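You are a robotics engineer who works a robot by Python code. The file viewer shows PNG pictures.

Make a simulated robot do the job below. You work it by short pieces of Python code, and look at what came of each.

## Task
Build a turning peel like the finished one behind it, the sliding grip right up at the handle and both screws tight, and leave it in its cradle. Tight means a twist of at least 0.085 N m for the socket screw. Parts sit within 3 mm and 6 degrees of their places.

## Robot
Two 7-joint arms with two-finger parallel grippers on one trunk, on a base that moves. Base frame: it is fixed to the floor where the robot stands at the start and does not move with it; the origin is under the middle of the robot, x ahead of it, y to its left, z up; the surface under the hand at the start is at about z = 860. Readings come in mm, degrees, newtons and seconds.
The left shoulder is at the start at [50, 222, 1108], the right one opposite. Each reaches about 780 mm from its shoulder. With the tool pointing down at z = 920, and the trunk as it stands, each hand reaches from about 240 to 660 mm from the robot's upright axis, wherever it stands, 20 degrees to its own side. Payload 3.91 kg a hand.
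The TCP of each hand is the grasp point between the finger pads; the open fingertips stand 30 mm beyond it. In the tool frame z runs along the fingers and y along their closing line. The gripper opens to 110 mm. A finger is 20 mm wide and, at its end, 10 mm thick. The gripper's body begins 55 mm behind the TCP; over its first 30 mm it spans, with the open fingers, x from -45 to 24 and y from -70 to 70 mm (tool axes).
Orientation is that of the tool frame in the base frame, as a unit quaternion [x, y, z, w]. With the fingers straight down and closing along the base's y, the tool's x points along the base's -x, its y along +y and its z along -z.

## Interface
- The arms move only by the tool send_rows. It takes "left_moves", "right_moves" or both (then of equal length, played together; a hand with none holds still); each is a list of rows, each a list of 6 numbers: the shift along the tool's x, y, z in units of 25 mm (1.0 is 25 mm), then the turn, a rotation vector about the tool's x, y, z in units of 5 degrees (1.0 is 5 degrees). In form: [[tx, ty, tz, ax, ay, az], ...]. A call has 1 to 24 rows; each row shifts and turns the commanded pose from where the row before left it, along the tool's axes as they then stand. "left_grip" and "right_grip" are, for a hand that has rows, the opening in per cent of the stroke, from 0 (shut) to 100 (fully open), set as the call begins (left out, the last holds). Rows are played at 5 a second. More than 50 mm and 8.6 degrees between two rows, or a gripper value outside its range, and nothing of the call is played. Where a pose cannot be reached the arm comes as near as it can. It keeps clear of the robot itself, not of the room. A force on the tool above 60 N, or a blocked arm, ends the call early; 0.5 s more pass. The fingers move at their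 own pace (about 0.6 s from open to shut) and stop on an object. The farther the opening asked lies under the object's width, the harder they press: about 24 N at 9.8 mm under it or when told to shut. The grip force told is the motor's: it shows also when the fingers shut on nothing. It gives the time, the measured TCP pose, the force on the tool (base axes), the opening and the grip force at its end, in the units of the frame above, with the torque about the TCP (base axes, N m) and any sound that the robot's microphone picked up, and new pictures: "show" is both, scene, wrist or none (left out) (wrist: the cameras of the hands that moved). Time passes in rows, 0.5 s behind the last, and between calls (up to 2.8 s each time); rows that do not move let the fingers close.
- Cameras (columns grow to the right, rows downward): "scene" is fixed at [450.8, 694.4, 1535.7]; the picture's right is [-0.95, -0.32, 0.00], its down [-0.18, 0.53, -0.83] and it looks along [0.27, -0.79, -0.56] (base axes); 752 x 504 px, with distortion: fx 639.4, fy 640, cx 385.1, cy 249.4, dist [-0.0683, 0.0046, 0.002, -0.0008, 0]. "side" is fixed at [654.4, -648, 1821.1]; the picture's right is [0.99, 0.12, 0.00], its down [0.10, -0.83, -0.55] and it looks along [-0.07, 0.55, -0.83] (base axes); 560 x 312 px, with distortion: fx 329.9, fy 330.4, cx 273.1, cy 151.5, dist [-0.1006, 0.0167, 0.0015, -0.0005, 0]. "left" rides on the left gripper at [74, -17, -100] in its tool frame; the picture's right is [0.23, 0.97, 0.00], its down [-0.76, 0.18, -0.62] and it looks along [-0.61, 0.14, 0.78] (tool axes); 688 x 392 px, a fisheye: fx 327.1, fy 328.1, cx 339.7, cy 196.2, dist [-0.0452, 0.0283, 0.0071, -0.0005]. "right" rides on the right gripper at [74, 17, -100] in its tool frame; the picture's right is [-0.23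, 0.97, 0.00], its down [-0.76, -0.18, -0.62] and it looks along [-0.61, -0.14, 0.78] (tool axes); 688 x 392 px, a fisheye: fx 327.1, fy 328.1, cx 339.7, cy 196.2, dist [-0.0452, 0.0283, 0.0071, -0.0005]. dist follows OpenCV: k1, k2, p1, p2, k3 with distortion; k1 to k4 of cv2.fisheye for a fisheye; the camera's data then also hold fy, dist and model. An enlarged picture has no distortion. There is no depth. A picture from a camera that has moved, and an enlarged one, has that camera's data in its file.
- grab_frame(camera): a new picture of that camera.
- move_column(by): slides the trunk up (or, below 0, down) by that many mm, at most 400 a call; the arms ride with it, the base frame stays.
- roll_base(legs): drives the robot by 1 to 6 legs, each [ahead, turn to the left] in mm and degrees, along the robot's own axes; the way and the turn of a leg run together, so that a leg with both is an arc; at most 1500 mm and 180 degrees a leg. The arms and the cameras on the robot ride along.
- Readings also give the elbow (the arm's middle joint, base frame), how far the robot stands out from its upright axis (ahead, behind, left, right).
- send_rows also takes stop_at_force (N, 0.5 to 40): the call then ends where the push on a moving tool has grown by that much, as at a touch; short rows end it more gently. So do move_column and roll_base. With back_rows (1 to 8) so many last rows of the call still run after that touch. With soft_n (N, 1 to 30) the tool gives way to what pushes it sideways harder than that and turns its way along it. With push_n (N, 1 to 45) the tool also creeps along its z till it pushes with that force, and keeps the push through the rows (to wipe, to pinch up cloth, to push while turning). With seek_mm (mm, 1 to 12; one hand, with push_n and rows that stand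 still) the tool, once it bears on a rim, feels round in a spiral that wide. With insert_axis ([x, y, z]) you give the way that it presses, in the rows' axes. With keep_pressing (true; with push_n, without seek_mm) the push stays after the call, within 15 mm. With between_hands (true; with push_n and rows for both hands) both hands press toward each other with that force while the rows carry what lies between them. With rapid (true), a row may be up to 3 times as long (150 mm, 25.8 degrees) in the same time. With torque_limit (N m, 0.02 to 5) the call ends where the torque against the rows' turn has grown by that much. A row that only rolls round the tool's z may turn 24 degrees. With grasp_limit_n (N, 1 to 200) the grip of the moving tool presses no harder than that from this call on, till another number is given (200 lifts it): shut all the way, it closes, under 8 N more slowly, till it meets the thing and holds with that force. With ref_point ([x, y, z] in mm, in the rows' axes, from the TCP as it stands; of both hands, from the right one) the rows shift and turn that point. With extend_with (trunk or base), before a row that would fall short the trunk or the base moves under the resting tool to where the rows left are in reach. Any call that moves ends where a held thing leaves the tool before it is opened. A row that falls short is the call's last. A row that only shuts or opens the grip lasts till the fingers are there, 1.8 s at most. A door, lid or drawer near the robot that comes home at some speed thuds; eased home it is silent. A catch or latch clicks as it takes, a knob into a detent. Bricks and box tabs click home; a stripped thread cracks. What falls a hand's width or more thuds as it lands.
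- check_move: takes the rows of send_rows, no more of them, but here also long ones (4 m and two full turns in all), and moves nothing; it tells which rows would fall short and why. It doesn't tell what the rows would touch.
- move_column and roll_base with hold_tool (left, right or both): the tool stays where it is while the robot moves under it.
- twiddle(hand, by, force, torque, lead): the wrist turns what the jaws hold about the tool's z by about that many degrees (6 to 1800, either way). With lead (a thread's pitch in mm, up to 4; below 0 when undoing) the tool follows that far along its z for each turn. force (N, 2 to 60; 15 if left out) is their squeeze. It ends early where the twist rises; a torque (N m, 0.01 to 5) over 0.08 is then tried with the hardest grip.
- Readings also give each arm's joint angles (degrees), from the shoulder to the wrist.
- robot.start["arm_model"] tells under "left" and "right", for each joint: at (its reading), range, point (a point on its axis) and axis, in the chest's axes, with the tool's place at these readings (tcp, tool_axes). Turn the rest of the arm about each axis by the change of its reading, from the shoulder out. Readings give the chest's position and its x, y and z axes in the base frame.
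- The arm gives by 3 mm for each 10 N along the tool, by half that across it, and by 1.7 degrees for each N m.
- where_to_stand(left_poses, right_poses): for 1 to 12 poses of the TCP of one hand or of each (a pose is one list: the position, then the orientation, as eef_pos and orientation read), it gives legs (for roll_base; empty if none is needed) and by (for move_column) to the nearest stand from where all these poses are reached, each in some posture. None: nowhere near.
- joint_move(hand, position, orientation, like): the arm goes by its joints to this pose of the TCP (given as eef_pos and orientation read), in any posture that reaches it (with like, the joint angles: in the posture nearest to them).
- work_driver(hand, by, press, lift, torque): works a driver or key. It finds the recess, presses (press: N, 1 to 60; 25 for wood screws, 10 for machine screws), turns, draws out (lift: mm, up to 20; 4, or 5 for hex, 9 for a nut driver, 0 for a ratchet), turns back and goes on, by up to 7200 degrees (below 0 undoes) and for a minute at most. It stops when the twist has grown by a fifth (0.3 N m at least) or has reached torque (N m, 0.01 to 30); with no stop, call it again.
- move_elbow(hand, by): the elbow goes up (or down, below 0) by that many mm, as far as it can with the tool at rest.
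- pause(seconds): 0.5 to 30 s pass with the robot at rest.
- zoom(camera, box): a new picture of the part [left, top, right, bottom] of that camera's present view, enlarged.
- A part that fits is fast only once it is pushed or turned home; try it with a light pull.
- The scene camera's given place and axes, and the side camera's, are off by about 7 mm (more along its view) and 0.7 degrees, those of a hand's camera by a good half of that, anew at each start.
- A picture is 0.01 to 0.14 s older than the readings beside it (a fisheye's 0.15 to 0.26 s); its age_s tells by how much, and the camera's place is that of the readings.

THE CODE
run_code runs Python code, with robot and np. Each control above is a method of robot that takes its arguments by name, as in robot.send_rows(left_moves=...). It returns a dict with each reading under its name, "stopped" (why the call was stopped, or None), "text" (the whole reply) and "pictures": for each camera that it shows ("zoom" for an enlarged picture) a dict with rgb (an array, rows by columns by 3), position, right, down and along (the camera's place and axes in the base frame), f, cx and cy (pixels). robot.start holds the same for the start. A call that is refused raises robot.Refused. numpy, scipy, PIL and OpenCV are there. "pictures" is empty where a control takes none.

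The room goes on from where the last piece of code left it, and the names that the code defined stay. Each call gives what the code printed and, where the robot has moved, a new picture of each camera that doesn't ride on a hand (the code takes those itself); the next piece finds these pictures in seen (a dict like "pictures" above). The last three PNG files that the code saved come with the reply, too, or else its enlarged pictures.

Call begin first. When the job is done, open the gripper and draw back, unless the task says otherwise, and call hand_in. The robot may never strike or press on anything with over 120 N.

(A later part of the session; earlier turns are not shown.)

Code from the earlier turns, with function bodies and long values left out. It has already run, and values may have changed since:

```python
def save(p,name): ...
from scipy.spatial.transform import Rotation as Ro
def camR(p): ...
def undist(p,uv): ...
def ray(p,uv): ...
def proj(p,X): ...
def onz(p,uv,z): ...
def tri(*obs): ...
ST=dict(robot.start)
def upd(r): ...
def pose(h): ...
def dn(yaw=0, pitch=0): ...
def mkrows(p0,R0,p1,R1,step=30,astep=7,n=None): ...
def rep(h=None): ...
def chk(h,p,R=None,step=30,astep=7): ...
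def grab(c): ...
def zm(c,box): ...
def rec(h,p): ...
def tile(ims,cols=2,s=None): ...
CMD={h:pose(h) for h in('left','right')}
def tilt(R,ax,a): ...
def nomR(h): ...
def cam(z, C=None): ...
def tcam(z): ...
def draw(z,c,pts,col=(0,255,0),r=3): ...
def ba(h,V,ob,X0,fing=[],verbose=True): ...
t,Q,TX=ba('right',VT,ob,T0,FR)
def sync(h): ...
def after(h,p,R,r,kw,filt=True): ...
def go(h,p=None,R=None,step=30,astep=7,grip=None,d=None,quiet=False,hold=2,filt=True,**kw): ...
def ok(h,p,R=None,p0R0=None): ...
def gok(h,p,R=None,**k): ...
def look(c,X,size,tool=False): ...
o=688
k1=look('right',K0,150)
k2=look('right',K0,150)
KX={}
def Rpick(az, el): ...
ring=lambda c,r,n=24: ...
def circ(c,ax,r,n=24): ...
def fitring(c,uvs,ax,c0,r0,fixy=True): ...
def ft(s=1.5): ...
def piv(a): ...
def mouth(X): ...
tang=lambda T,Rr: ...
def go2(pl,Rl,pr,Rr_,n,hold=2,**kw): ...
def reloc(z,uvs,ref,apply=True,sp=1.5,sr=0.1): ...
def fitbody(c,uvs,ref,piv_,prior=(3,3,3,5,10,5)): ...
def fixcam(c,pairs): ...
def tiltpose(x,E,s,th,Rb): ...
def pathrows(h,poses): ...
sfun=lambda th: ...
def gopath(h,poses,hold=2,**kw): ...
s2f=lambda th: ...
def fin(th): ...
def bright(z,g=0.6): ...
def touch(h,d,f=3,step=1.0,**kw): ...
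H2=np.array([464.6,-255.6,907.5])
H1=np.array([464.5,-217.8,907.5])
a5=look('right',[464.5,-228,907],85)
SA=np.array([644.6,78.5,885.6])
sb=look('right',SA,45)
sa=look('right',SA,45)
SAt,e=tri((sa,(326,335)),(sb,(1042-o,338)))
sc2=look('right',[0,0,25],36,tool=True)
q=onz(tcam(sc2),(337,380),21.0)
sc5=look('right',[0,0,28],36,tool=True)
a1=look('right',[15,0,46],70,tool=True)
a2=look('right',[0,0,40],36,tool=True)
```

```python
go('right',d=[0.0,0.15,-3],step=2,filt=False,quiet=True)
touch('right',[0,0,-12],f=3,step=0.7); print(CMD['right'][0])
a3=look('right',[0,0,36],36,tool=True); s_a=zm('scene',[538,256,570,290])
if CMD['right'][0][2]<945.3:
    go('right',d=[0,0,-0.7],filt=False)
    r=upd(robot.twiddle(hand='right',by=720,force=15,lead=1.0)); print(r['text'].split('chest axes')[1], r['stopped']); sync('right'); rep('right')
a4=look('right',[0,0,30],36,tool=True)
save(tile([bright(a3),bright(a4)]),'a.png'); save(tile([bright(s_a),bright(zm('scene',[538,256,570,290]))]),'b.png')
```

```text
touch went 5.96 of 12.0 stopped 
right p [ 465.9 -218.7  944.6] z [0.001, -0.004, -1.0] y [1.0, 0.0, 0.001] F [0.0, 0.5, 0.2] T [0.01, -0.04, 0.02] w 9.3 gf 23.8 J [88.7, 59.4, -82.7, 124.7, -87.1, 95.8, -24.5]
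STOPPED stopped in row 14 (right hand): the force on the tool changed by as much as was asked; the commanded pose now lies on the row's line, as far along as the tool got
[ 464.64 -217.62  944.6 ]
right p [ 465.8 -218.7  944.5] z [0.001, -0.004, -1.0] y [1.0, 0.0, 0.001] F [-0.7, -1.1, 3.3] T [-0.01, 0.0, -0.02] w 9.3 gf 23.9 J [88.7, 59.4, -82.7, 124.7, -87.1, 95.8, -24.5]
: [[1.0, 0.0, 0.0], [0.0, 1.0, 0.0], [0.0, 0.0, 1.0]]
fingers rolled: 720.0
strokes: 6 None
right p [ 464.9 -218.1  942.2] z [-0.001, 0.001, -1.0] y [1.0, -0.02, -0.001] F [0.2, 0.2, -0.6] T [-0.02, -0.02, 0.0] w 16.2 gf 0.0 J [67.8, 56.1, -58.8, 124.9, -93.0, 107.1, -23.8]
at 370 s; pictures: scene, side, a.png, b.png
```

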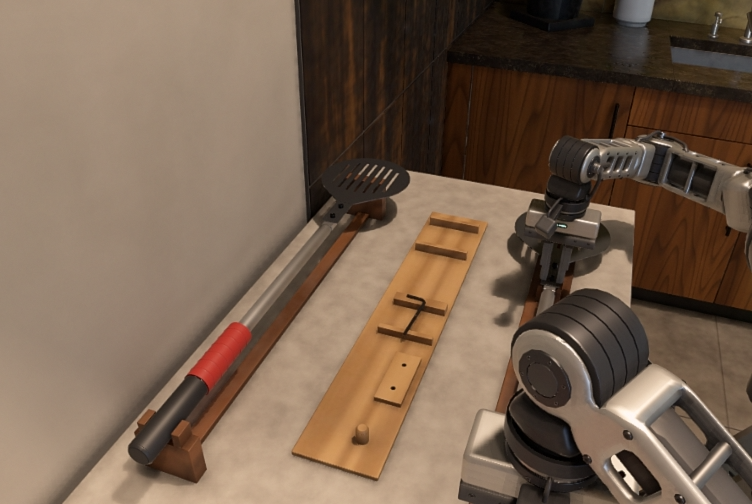

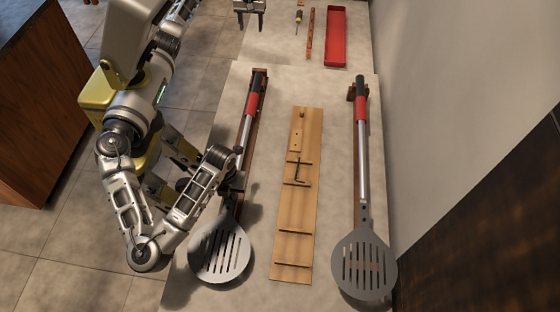

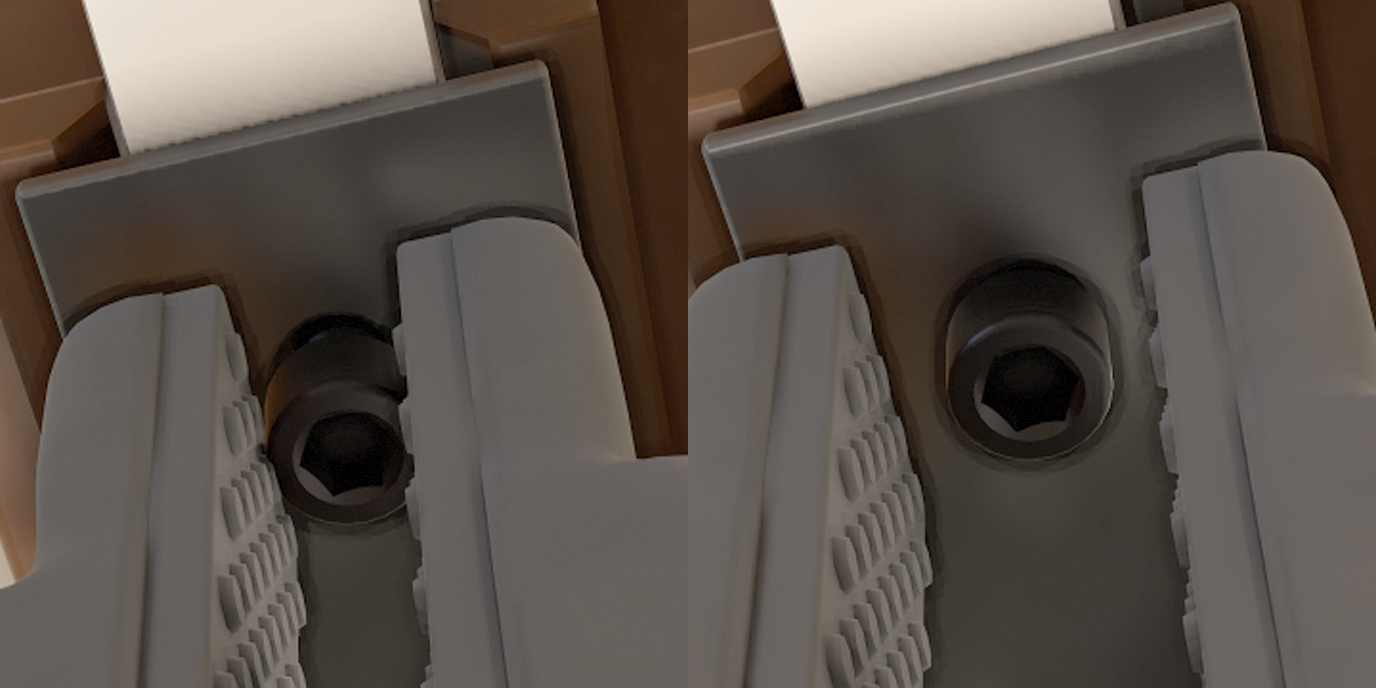

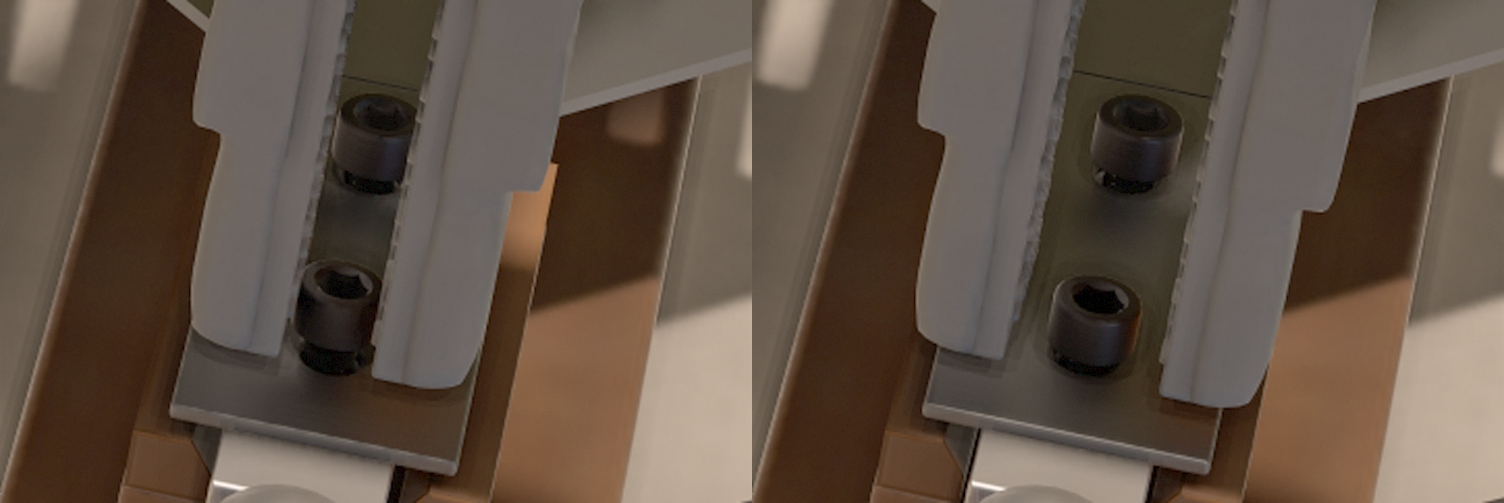

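```python
r=upd(robot.twiddle(hand='right',by=1080,force=15,lead=1.0)); print(r['text'].split('time_s')[0],r['text'].split('chest axes')[1], r['stopped']); sync('right'); rep('right')
a4=look('right',[0,0,30],36,tool=True)
save(bright(a4),'a.png'); save(bright(zm('scene',[538,256,570,290])),'b.png')
```

```text
: [[1.0, 0.0, 0.0], [0.0, 1.0, 0.0], [0.0, 0.0, 1.0]]
fingers rolled: 749.0
strokes: 7
stopped: it turns too hard, or the strokes slip, at about 0.10 N m it turns too hard, or the strokes slip, at about 0.10 N m
right p [ 464.2 -218.1  938.6] z [0.0, 0.0, -1.0] y [0.698, -0.716, 0.0] F [0.4, 0.9, -0.3] T [-0.02, -0.01, 0.01] w 16.4 gf 0.0 J [64.0, 55.1, -55.2, 125.2, -94.9, 108.7, 20.7]
STOPPED it turns too hard, or the strokes slip, at about 0.10 N m
at 421 s; pictures: scene, side, a.png, b.png
```

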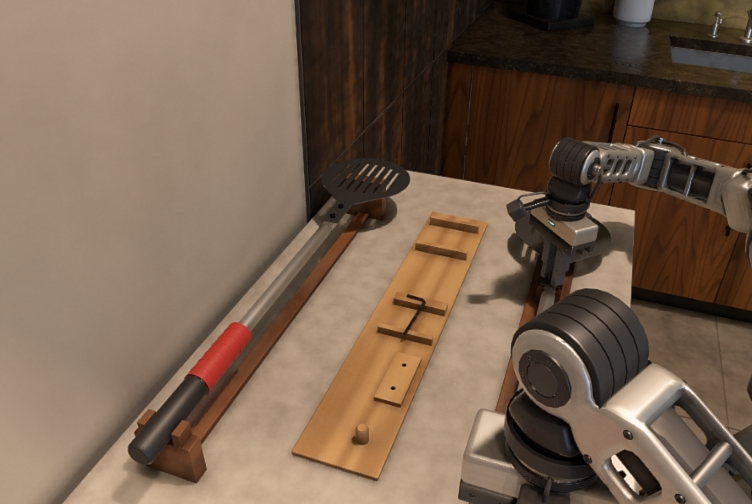

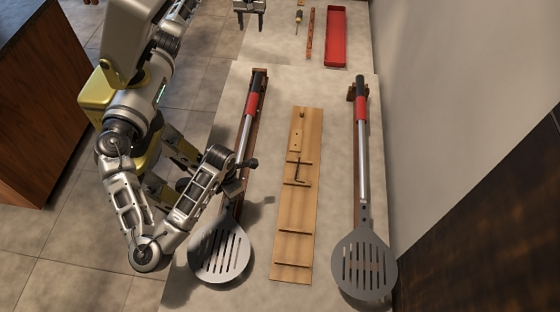

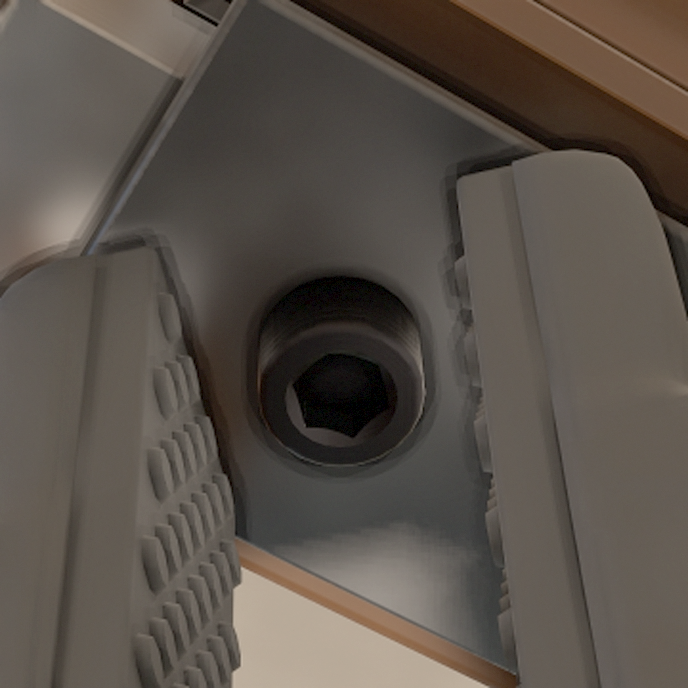

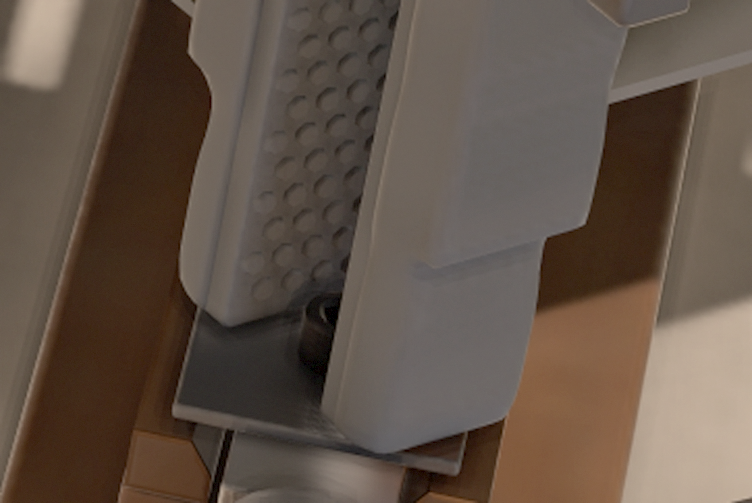

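```python
go('right',d=[0,0,20],step=8)
gok('right',H2+[0,0,52],dn(-90))
a1=look('right',[25,0,50],85,tool=True)
s_b=zm('scene',[538,256,570,290])
gok('right',H2+[0,0,40],dn(-90),step=5)
a2=look('right',[0,0,32],36,tool=True); a1b=look('right',[40,0,40],85,tool=True)
save(tile([draw(a1b,a1b,[TX[k] for k in('bm','bp','cmb','cpb')]+[H1+[0,0,6]]),draw(bright(a2),a2,ring(H2+[0,0,8.5],4.8))]),'a.png'); save(bright(s_b),'b.png')
```

```text
right p [ 464.9 -217.1  959.6] z [0.0, 0.0, -1.0] y [0.697, -0.717, 0.0] F [0.2, 0.0, -0.5] T [0.02, 0.03, 0.03] w 16.4 gf 0.1 J [71.2, 56.2, -59.4, 124.8, -90.2, 107.9, 21.7]
right p [ 462.7 -255.8  960.2] z [0.001, 0.001, -1.0] y [1.0, -0.0, 0.001] F [-1.0, 0.8, 0.3] T [-0.03, 0.05, -0.01] w 16.4 gf 0.0 J [71.4, 64.2, -60.5, 124.5, -89.5, 104.8, -31.8]
right p [ 463.9 -256.5  947.6] z [0.0, 0.0, -1.0] y [1.0, 0.0, 0.0] F [-0.8, 0.1, -0.1] T [0.01, 0.01, 0.03] w 16.4 gf 0.2 J [69.8, 64.4, -61.3, 124.8, -91.3, 103.3, -32.1]
at 426 s; pictures: scene, side, a.png, b.png
```

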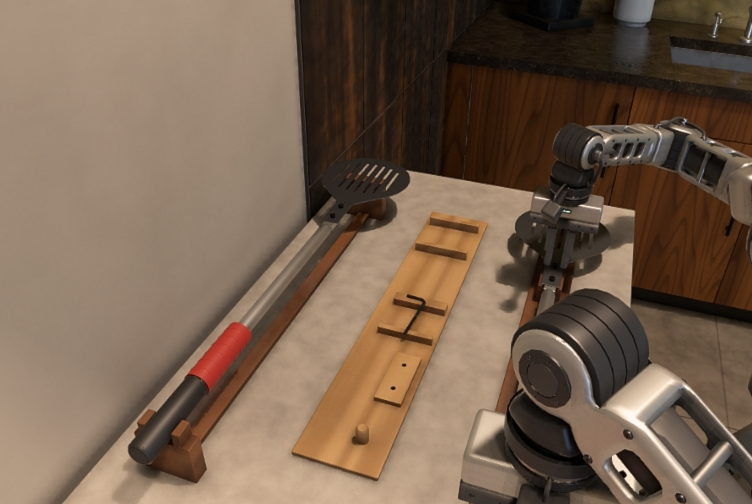

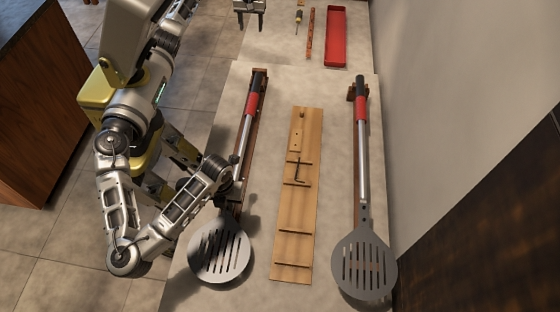

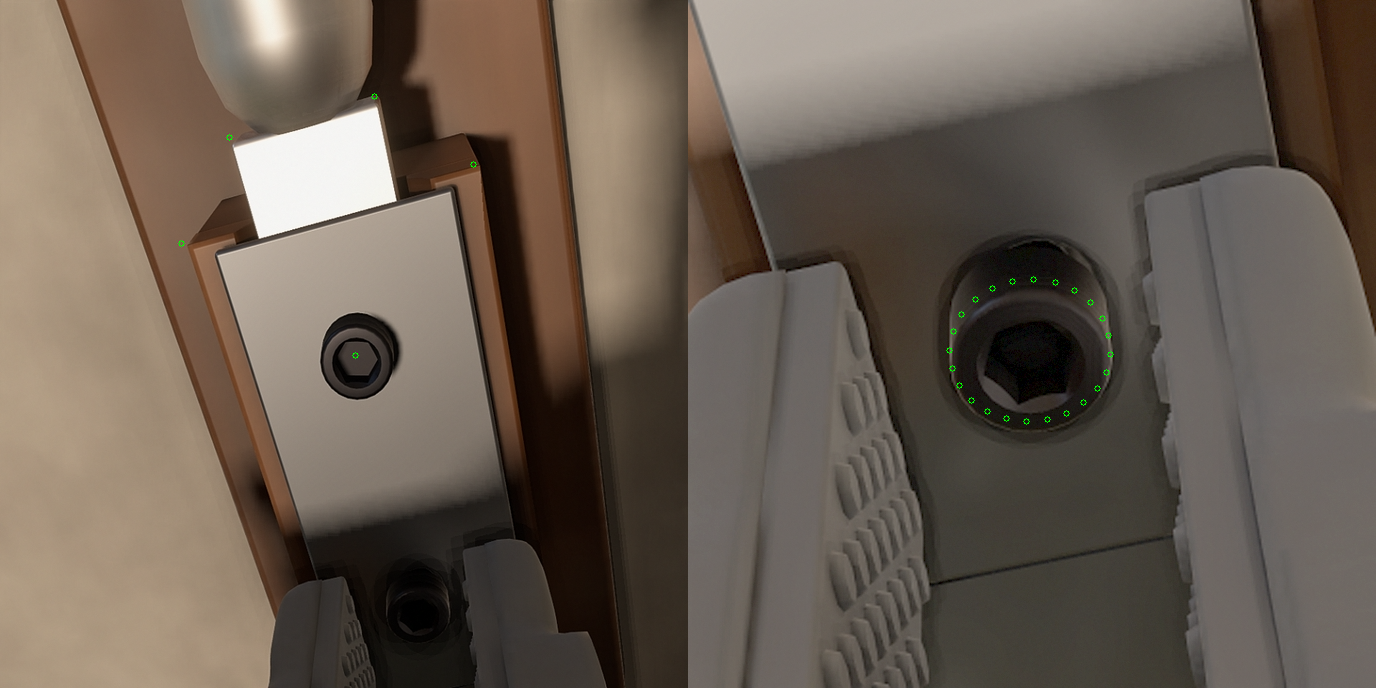

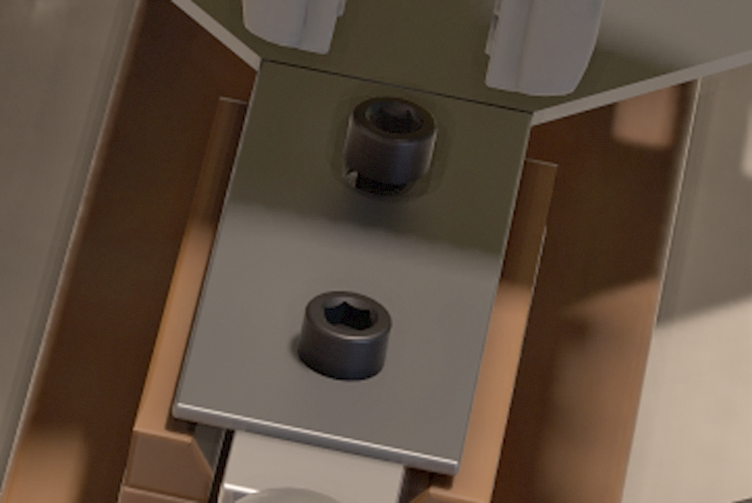

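```python
c=reloc(a1b,dict(cmb=(188,247),cpb=(481,169)),TX,sp=0.6)
c2=cam(a2,CMD['right'])
S1=onz(c,(357.5,361),913.5); S2=onz(c2,(1031-o,361),916.0); print(S1,S2,np.linalg.norm((S1-S2)[:2]))
go('right',[S2[0],S2[1],941.3],step=2,filt=False)
a2=look('right',[0,0,28],36,tool=True)
r=upd(robot.twiddle(hand='right',by=1260,force=15,lead=1.0)); print(r['text'].split('time_s')[0],r['text'].split('chest axes')[1]); sync('right'); rep('right')
go('right',d=[0,0,25],step=8)
save(draw(bright(a2),tcam(a2),circ([0,0,25.3],[0,0,1],4.8)),'a.png'); save(bright(zm('scene',[538,256,570,290])),'b.png')
```

```text
reloc [-0.77  0.61 -0.26  0.01  0.02  0.03] res [ 0.44 -0.04 -1.13 -0.35]
[ 463.86 -217.86  913.5 ] [ 463.78 -255.48  916.  ] 37.61768544065653
right p [ 464.9 -255.6  941.4] z [0.001, 0.001, -1.0] y [1.0, -0.0, 0.001] F [0.1, 0.0, 0.3] T [-0.01, -0.02, -0.01] w 16.4 gf 0.0 J [69.1, 64.5, -61.7, 124.7, -92.1, 102.5, -32.3]
 : [[1.0, 0.0, 0.0], [0.0, 1.0, 0.0], [0.0, 0.0, 1.0]]
fingers rolled: 939.0
strokes: 8
stopped: it turns too hard, or the strokes slip, at about 0.09 N m
right p [ 465.  -256.   940.3] z [0.009, -0.002, -1.0] y [0.477, -0.879, 0.006] F [-0.1, 1.4, -0.5] T [-0.02, -0.02, 0.04] w 16.6 gf 0.0 J [56.3, 60.5, -46.9, 125.1, -96.6, 109.2, 28.8]
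STOPPED it turns too hard, or the strokes slip, at about 0.09 N m
right p [ 465.4 -255.9  963.8] z [0.009, -0.002, -1.0] y [0.477, -0.879, 0.006] F [0.6, 0.2, -0.1] T [-0.02, 0.02, 0.0] w 16.6 gf 0.1 J [65.2, 62.1, -52.5, 124.7, -91.5, 108.7, 30.0]
at 487 s; pictures: scene, side, a.png, b.png
```

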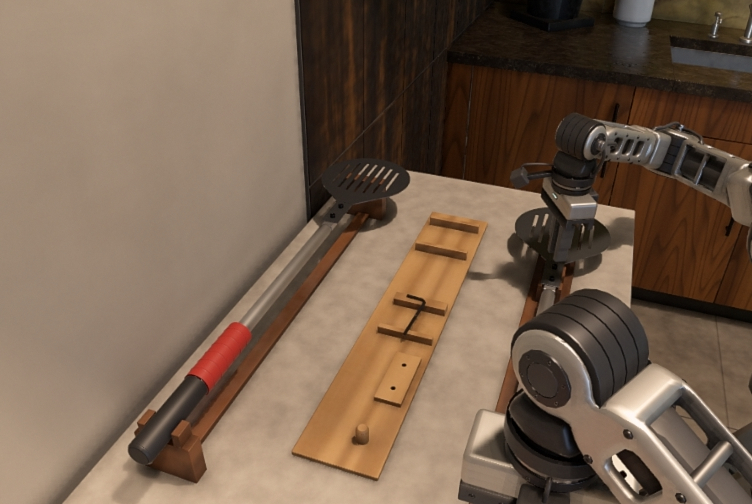

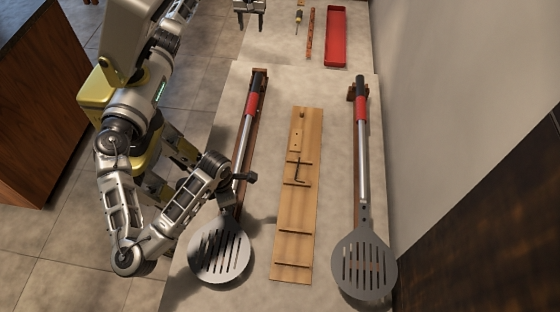

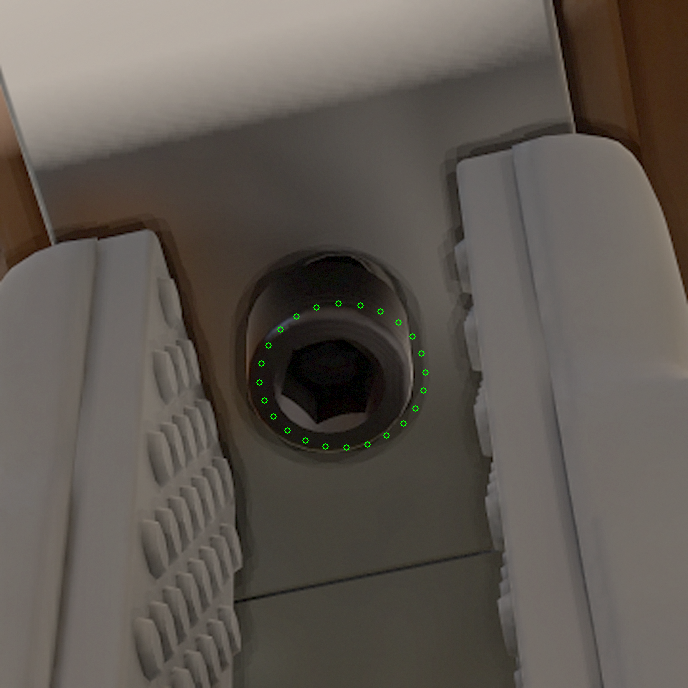

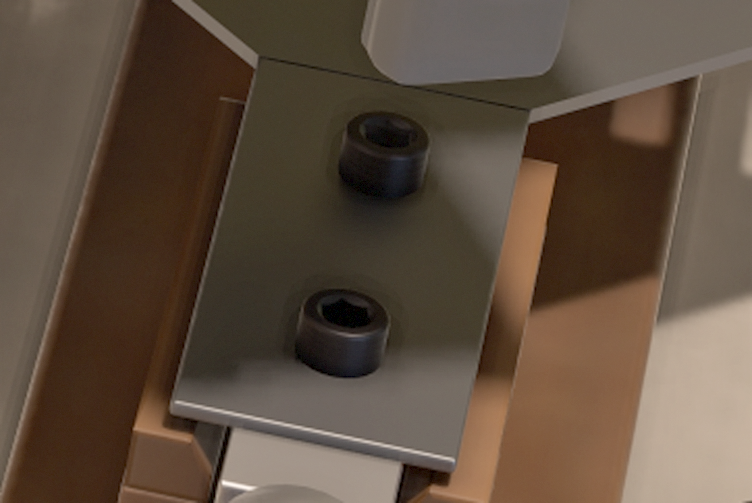

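```python
gok('right',H2+[0,0,55],dn(-90))
v0=look('right',[464.3,-232,910],75)
gok('right',[464.3,-255.8,947],dn(-90),step=4)
a1b=look('right',[40,0,40],85,tool=True); a2=look('right',[0,0,33],36,tool=True)
save(tile([draw(a1b,a1b,[TX[k] for k in('bm','bp','cmb','cpb')]+[H1+[0,0,6]]),draw(bright(a2),a2,ring(H2+[0,0,6],4.8))]),'a.png'); save(bright(v0),'b.png')
```

```text
right p [ 463.4 -255.8  962. ] z [0.003, 0.0, -1.0] y [1.0, 0.006, 0.003] F [-0.1, -0.5, -0.3] T [-0.01, -0.01, 0.0] w 16.6 gf 0.0 J [67.6, 63.0, -55.8, 124.7, -90.5, 107.1, -31.7]
right p [ 463.1 -255.5  947.4] z [0.003, 0.0, -1.0] y [1.0, 0.003, 0.003] F [-0.3, 0.6, 0.3] T [0.02, -0.01, -0.02] w 16.6 gf 0.0 J [65.6, 63.4, -56.8, 125.0, -92.6, 105.2, -32.0]
at 491 s; pictures: scene, side, a.png, b.png
```

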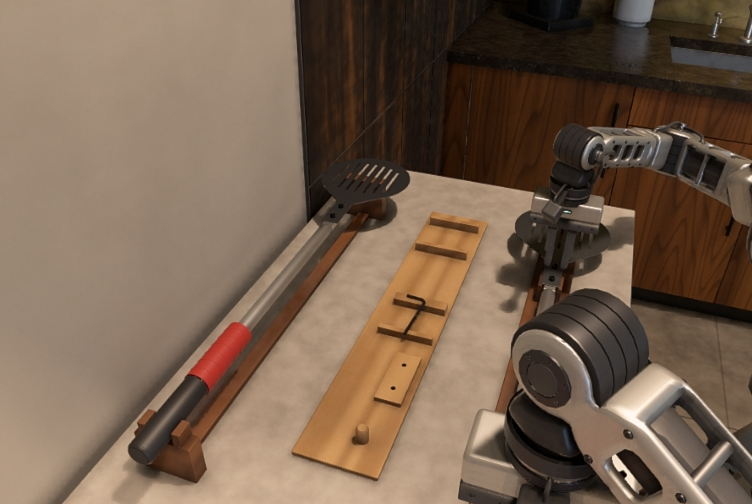

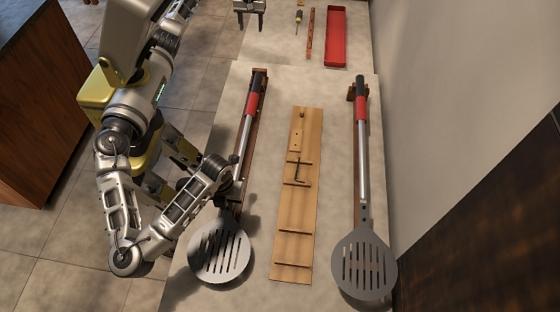

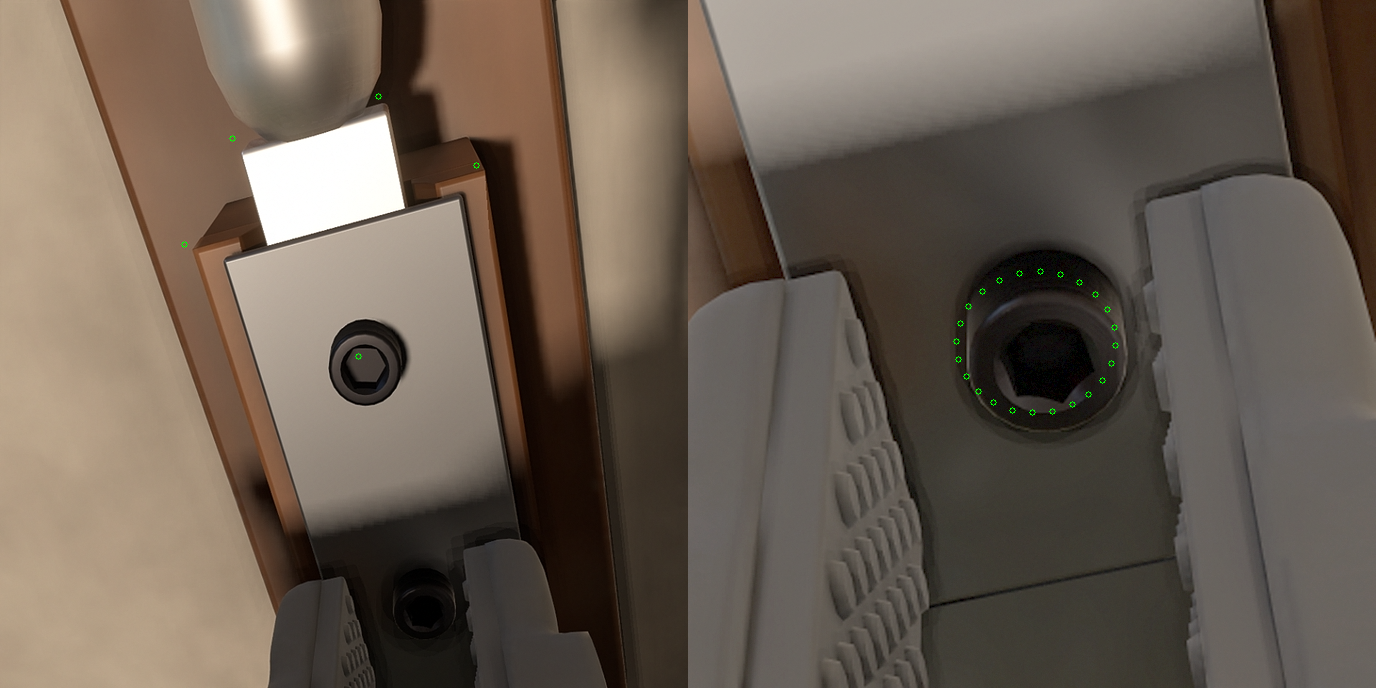

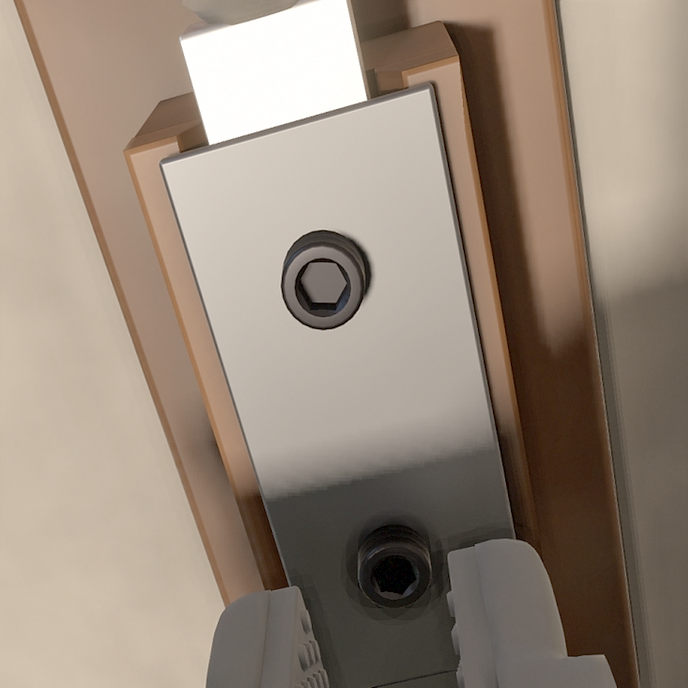

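```python
c=reloc(a1b,dict(cmb=(194,249),cpb=(486,172)),TX,sp=0.8)
c2=cam(a2,CMD['right'])
S1=onz(c,(366,367),913.5); S2=onz(c2,(1047-o,361),913.5); print(S1,S2,np.linalg.norm((S1-S2)[:2]))
def tq(n=8):
    v=[];f=[]
    for i in range(n):
        r=upd(robot.send_rows(right_moves=[[0.]*6])); v.append(r['right_ft_torque']); f.append(r['right_force'])
    return np.round(np.mean(v,0),3),np.round(np.mean(f,0),1)
np.set_printoptions(precision=3)
go('right',[S2[0],S2[1],938.9],dn(-90),step=2,filt=False)
print('free',tq(12))
g0=look('right',[0,0,26],30,tool=True)
go('right',grip=0,hold=5,filt=False,grasp_limit_n=200)
print('gripped',tq(6))
ims=[]
for k in range(1,6):
    go('right',R=dn(-90-6*k),astep=2,filt=False,quiet=True,hold=0)
    print(6*k,tq(6),ST['right_grip_force'],ST['right_grip_width'])
g1=look('right',[0,0,26],30,tool=True)
save(tile([draw(bright(g,0.5),tcam(g),circ([0,0,25.4],[0,0,1],4.8)) for g in(g0,g1)]),'a.png')
```

```text
reloc [-0.99  0.93 -0.06  0.01  0.01  0.03] res [-0.14  0.39 -0.39 -0.62]
[ 464.14 -218.38  913.5 ] [ 464.01 -255.98  913.5 ] 37.598275582656065
right p [ 465.1 -255.9  938.2] z [0.003, 0.0, -1.0] y [1.0, 0.003, 0.003] F [-0.9, -0.3, -1.0] T [0.0, 0.01, 0.0] w 16.6 gf 0.0 J [64.5, 63.7, -57.3, 124.7, -93.9, 103.9, -32.8]
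free (array([-0.011, -0.01 , -0.   ]), array([-0.1,  0.3, -0.1]))
right p [ 465.2 -256.   938.3] z [0.003, 0.0, -1.0] y [1.0, 0.003, 0.003] F [0.3, -0.5, 0.4] T [0.04, -0.02, 0.04] w 8.5 gf 24.2 J [64.5, 63.7, -57.3, 124.7, -93.9, 103.9, -32.8]
gripped (array([-0.012, -0.007,  0.005]), array([ 0.1, -0.4,  0.3]))
6 (array([-0.01 , -0.013,  0.017]), array([-0.2,  0.5,  0.1])) 24.0 8.6
12 (array([0.002, 0.008, 0.035]), array([-0.1, -0.3,  0.3])) 24.4 8.8
18 (array([ 0.015, -0.007,  0.03 ]), array([-0.2,  0.1,  0.2])) 24.3 8.9
24 (array([-0.003, -0.002,  0.037]), array([ 0.1,  0.3, -0. ])) 23.7 8.9
30 (array([-0.013, -0.002,  0.018]), array([-0.2,  0.1, -0.4])) 23.8 9.0
at 514 s; pictures: scene, side, a.png
```

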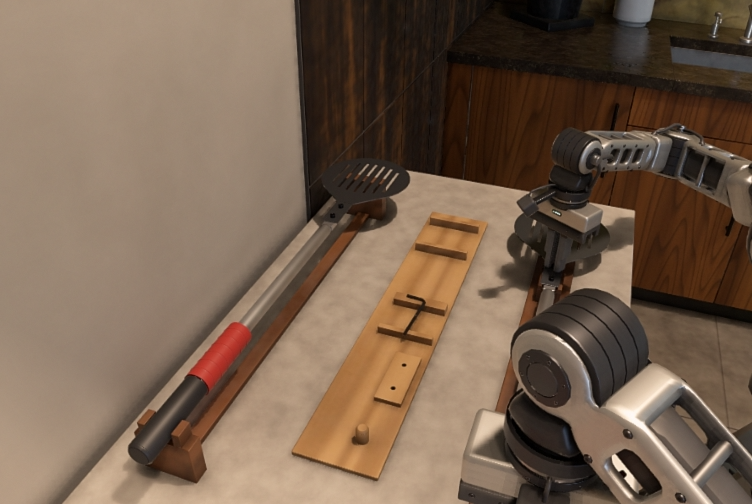

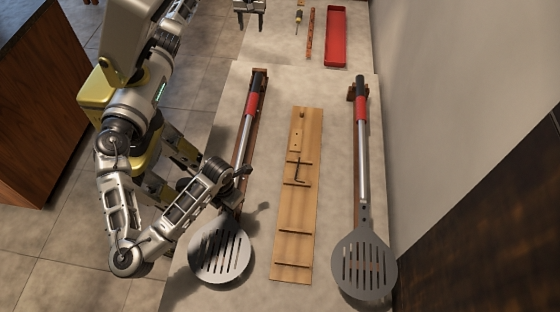

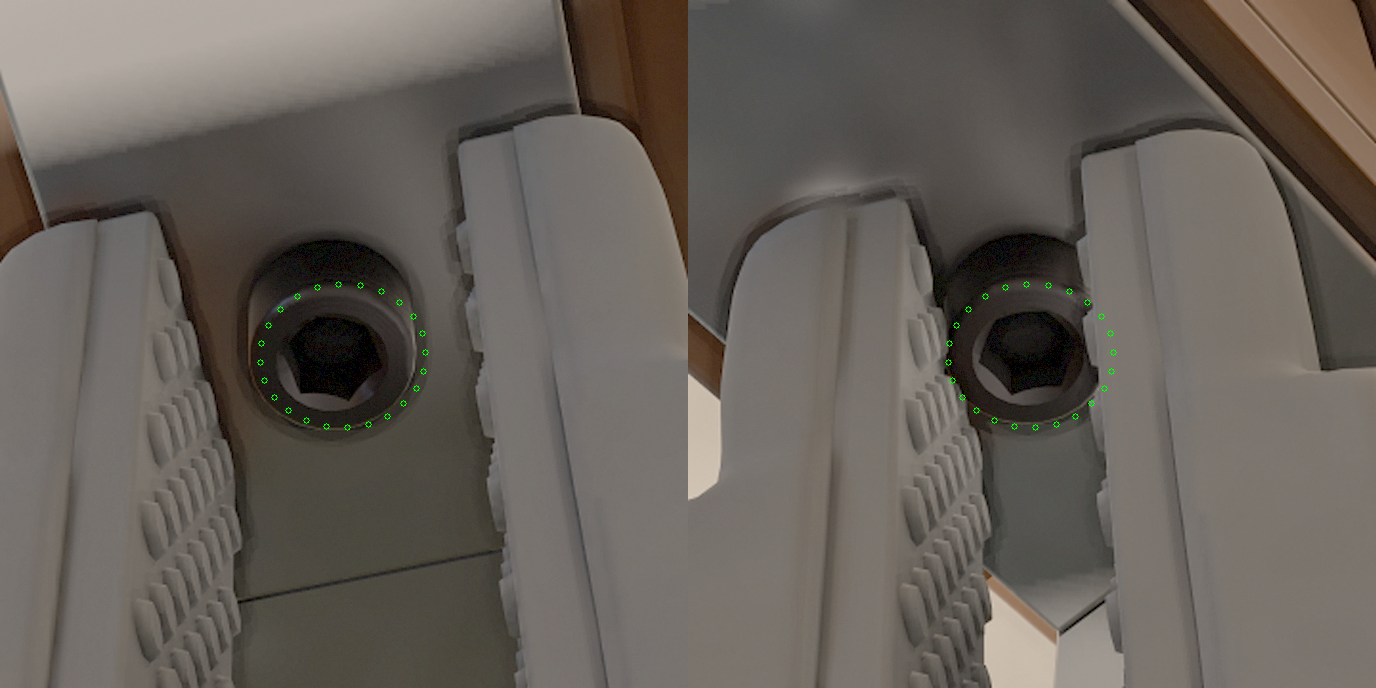

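```python
np.set_printoptions(precision=2)
go('right',grip=24,hold=4,filt=False)
go('right',d=[0,0,40],step=10)
gok('right',[470,-330,1080],dn(-90))
# key geometry from the earlier right-camera views
for n,a,b in [('tipc',(566,251.5),(908-o,98)),('ax1',(500,262),(914-o,150)),('short',(226,438),(1096-o,462))]:
    print(n,tri((k1,a),(k2,b)),onz(k1,a,887.3),onz(k2,b,887.3))
print('long arm k2',[onz(k2,uv,887.3) for uv in[(908-o,100),(928-o,205),(950-o,322),(970-o,435)]])
print('short arm k2',[onz(k2,uv,887.3) for uv in[(1010-o,472),(1096-o,462)]],'outer',onz(k2,(1003-o,483),887.3))
KYAW=-4.2
RKL=Ro.from_euler('z',KYAW,degrees=True)*tilt(dn(90),'x',-30); zk=RKL.apply([0,0,1.])
KG=np.array([659.7,-62,887.2])
gok('left',[520,200,1080],tilt(dn(90),'x',-20),grip=24)
gok('left',KG-zk*(22+60),RKL)
l1=look('left',KG+[5,-15,0],120); save(draw(l1,l1,[KG,KX['tip'],KX['short'],KX['five']]),'a.png')
```

```text
right p [ 465.2 -256.   938.5] z [-0.001, 0.002, -1.0] y [0.867, -0.498, -0.002] F [-0.8, 0.5, -0.4] T [0.01, 0.0, -0.01] w 25.9 gf 0.0 J [63.8, 63.4, -56.5, 124.6, -94.0, 104.5, -2.8]
right p [ 463.5 -255.3  980. ] z [-0.001, 0.002, -1.0] y [0.867, -0.498, -0.002] F [0.4, 0.6, -0.6] T [0.01, -0.05, -0.01] w 25.9 gf 0.1 J [78.2, 64.0, -63.1, 123.5, -85.3, 106.4, -1.2]
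right p [ 470.6 -330.4 1080.7] z [-0.004, 0.001, -1.0] y [1.0, -0.003, -0.004] F [-0.9, 0.7, -0.3] T [0.01, 0.01, -0.02] w 25.9 gf 0.0 J [102.9, 70.5, -72.9, 110.3, -74.3, 115.6, -45.7]
tipc (array([662.16, -27.04, 886.98]), array([0.3, 0.3])) [661.9  -26.86 887.3 ] [662.37 -27.28 887.3 ]
ax1 (array([661.23, -39.41, 881.1 ]), array([2.35, 2.35])) [660.63 -42.29 887.3 ] [660.77 -36.72 887.3 ]
short (array([ 687.74, -119.03,  889.41]), array([0.01, 0.01])) [ 688.66 -119.53  887.3 ] [ 687.76 -120.1   887.3 ]
long arm k2 [array([662.26, -27.62, 887.3 ]), array([660.66, -47.86, 887.3 ]), array([658.52, -74.15, 887.3 ]), array([ 655.73, -104.26,  887.3 ])]
short arm k2 [array([ 663.82, -117.54,  887.3 ]), array([ 687.76, -120.1 ,  887.3 ])] outer [ 661.12 -120.41  887.3 ]
left p [ 519.8  199.5 1080.9] z [-0.006, -0.34, -0.94] y [-1.0, 0.002, 0.005] F [-0.2, -0.4, -0.8] T [-0.01, 0.0, -0.01] w 26.5 gf 0.0 J [133.4, 54.0, -116.9, 103.4, -49.9, 80.3, -46.4]
left p [662.5 -21.9 958. ] z [-0.041, -0.499, -0.866] y [-0.997, 0.078, 0.002] F [0.5, -0.2, 0.0] T [0.01, -0.01, -0.02] w 26.5 gf 0.1 J [101.2, 10.3, -109.7, 57.4, -45.4, 63.9, -58.4]
at 524 s; pictures: scene, side, a.png
```

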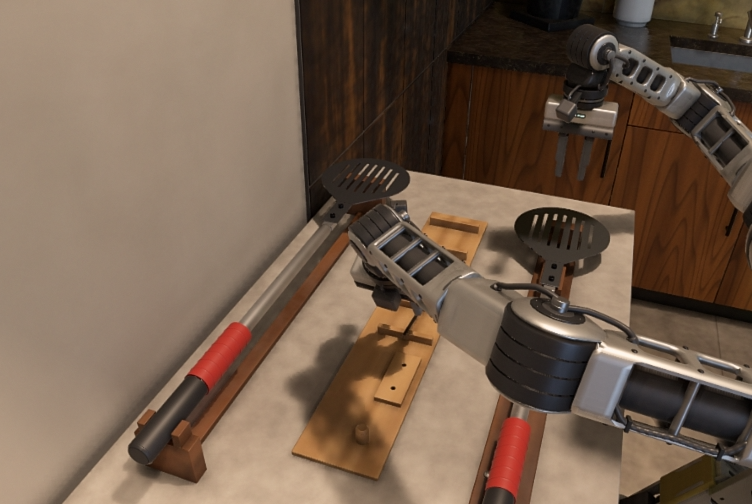

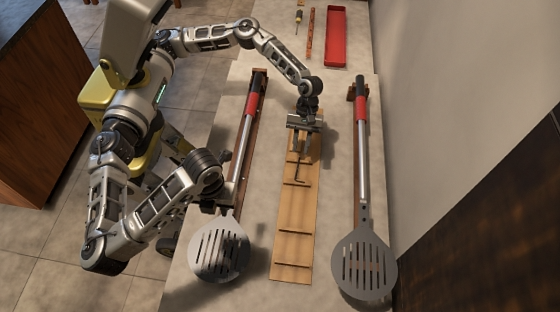

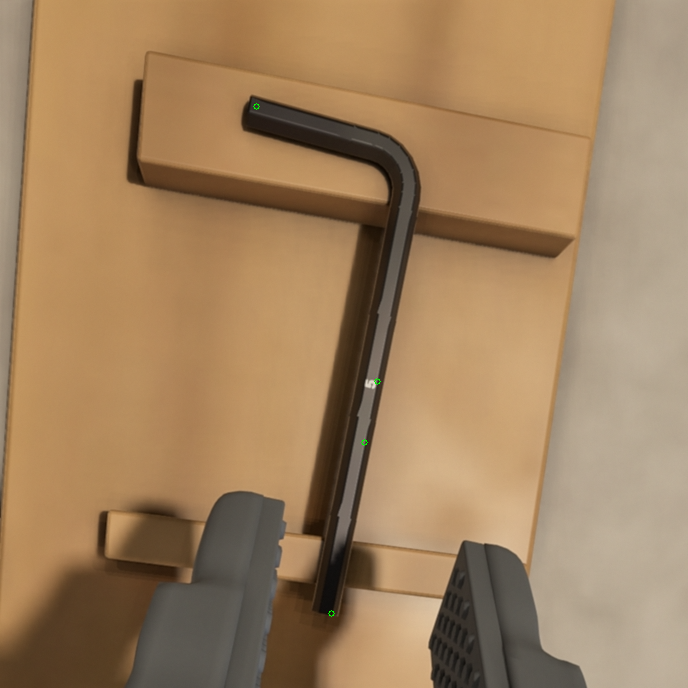

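```python
pa,pb=onz(l1,(327,606),887.3),onz(l1,(404,205),887.3); print(pa,pb,'tip',onz(l1,(326,615),887.3),'short end',onz(l1,(247,113),887.3))
KYAW=-np.degrees(np.arctan2(pa[0]-pb[0],pa[1]-pb[1])); print(KYAW)
KG=pa+(pb-pa)*((-62-pa[1])/(pb[1]-pa[1])); print(KG)
RKL=Ro.from_euler('z',KYAW,degrees=True)*tilt(dn(90),'x',-30); zk=RKL.apply([0,0,1.])
go('left',KG-zk*(22+25),RKL,step=8,filt=False)
r=go('left',KG-zk*22,RKL,step=4,stop_at_force=4,filt=False)
l2=look('left',[15,0,15],120,tool=True)
go('left',grip=0,hold=5,filt=False)
LKEY=CMD['left']
l3=look('left',[15,0,15],120,tool=True)
go('left',d=[0,0,50],step=8)
l4=look('left',[15,0,15],120,tool=True)
save(tile([l2,l3]),'a.png'); save(l4,'b.png')
```

```text
[663.19 -28.5  887.3 ] [ 657.69 -107.46  887.3 ] tip [663.17 -26.64 887.3 ] short end [ 689.35 -118.51  887.3 ]
-3.9873669494882185
[660.86 -62.   887.3 ]
left p [663.9 -38.6 928.5] z [-0.038, -0.499, -0.866] y [-0.997, 0.075, 0.0] F [0.2, 0.2, 0.0] T [0.0, -0.01, 0.01] w 26.5 gf 0.0 J [97.9, 7.4, -110.2, 55.3, -46.6, 61.2, -58.5]
left p [662.  -50.3 907. ] z [-0.038, -0.499, -0.866] y [-0.997, 0.075, 0.0] F [0.3, -0.7, -0.6] T [0.03, -0.02, -0.01] w 26.5 gf 0.1 J [95.3, 5.1, -110.4, 53.0, -47.4, 59.6, -58.9]
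left p [661.6 -50.7 906.7] z [-0.035, -0.498, -0.867] y [-0.998, 0.069, 0.001] F [0.0, 0.8, 0.1] T [0.0, 0.0, -0.01] w 4.7 gf 23.9 J [95.4, 5.2, -110.5, 53.3, -47.4, 59.3, -58.5]
left p [661.9 -52.2 956.5] z [-0.036, -0.499, -0.866] y [-0.998, 0.069, 0.002] F [-0.9, -0.4, -0.3] T [0.0, -0.01, 0.02] w 4.7 gf 24.1 J [100.1, 5.9, -108.5, 54.2, -46.6, 63.6, -56.1]
at 531 s; pictures: scene, side, a.png, b.png
```

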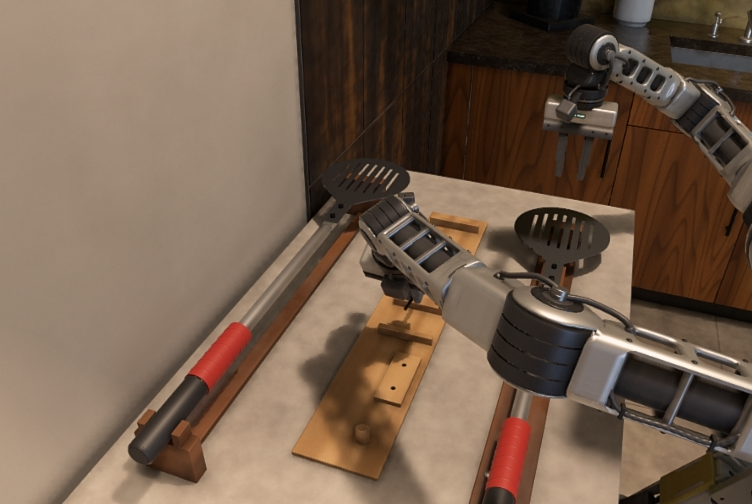

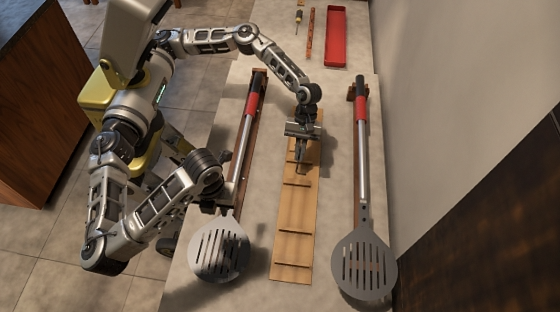

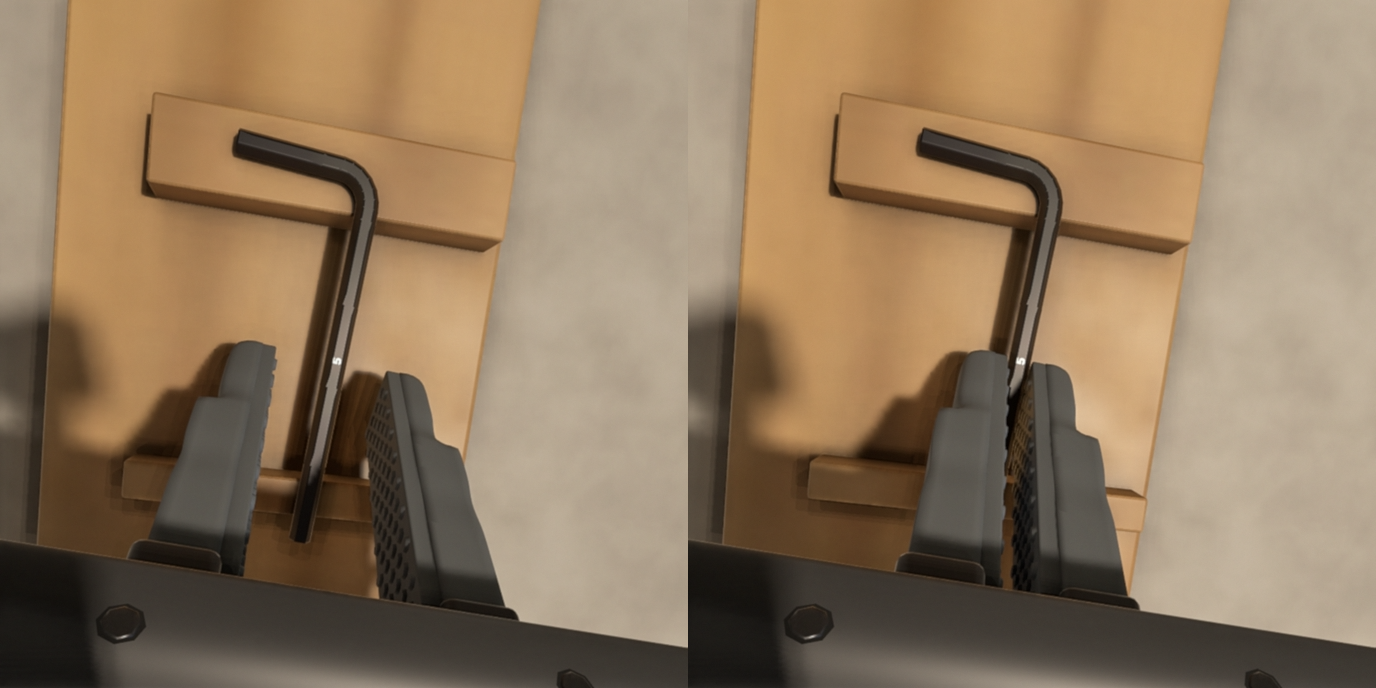

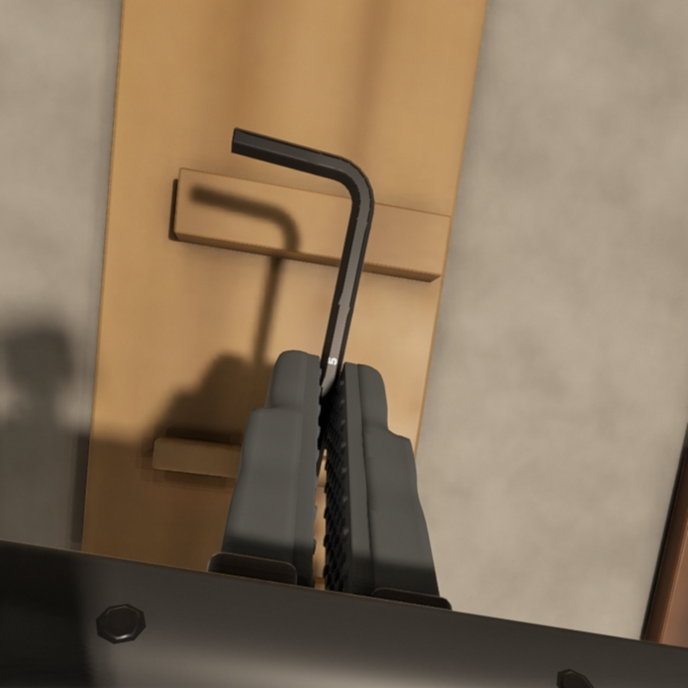

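```python
RHL=tilt(dn(90),'x',-75); KH=np.array([500,0,1050.])
gok('left',[600,0,1020],tilt(dn(90),'x',-45))
gok('left',KH-RHL.apply([0,0,22]),RHL)
u=RHL.apply([np.cos(np.radians(30)),0,0.5]); print(u)
RHR=tilt(dn(0),'x',45); print(RHR.apply([0,0,1]))
BEND=KH+54.5*u
PR=BEND+3*u
gok('right',[480,-250,1130],tilt(dn(-45),'x',20))
gok('right',PR+u*60,RHR,grip=26)
h1=look('right',BEND-u*15,110); h2=look('left',BEND,130)
key=[KH+u*t for t in(-35.4,0,20,40,54.5)]+[BEND+[x,0,0] for x in(15,32.5)]
save(tile([draw(h1,h1,key),draw(h2,h2,key+[CMD['right'][0]+CMD['right'][1].apply([x,y,30]) for x in(-10,10) for y in(-14.3,14.3)])]),'a.png')
```

```text
left p [ 600.6   -0.6 1020.2] z [0.003, -0.711, -0.703] y [-1.0, -0.0, -0.004] F [0.4, -0.5, -0.4] T [0.0, 0.02, 0.03] w 4.7 gf 24.2 J [105.9, 30.5, -104.7, 87.4, -43.6, 49.7, -49.1]
left p [ 501.    21.5 1058. ] z [-0.001, -0.966, -0.257] y [-1.0, 0.001, -0.001] F [-0.4, 0.2, -0.2] T [0.04, -0.04, -0.02] w 4.7 gf 24.2 J [88.9, 54.1, -89.5, 116.8, -30.5, 30.8, -63.9]
[-0.   -0.71  0.71]
[ 0.    0.71 -0.71]
right p [ 480.9 -250.  1130.9] z [-0.0, 0.343, -0.939] y [0.709, 0.662, 0.242] F [0.2, 0.8, -0.5] T [0.01, 0.0, -0.02] w 25.9 gf 0.1 J [103.2, 63.5, -66.8, 104.9, -59.2, 106.2, -81.7]
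right p [ 502.2  -84.1 1132.2] z [0.004, 0.704, -0.71] y [0.0, 0.71, 0.704] F [-0.2, 0.3, 0.0] T [-0.05, 0.0, -0.01] w 28.9 gf 0.1 J [92.5, 48.2, -61.0, 107.9, -59.0, 77.7, -113.7]
at 538 s; pictures: scene, side, a.png
```

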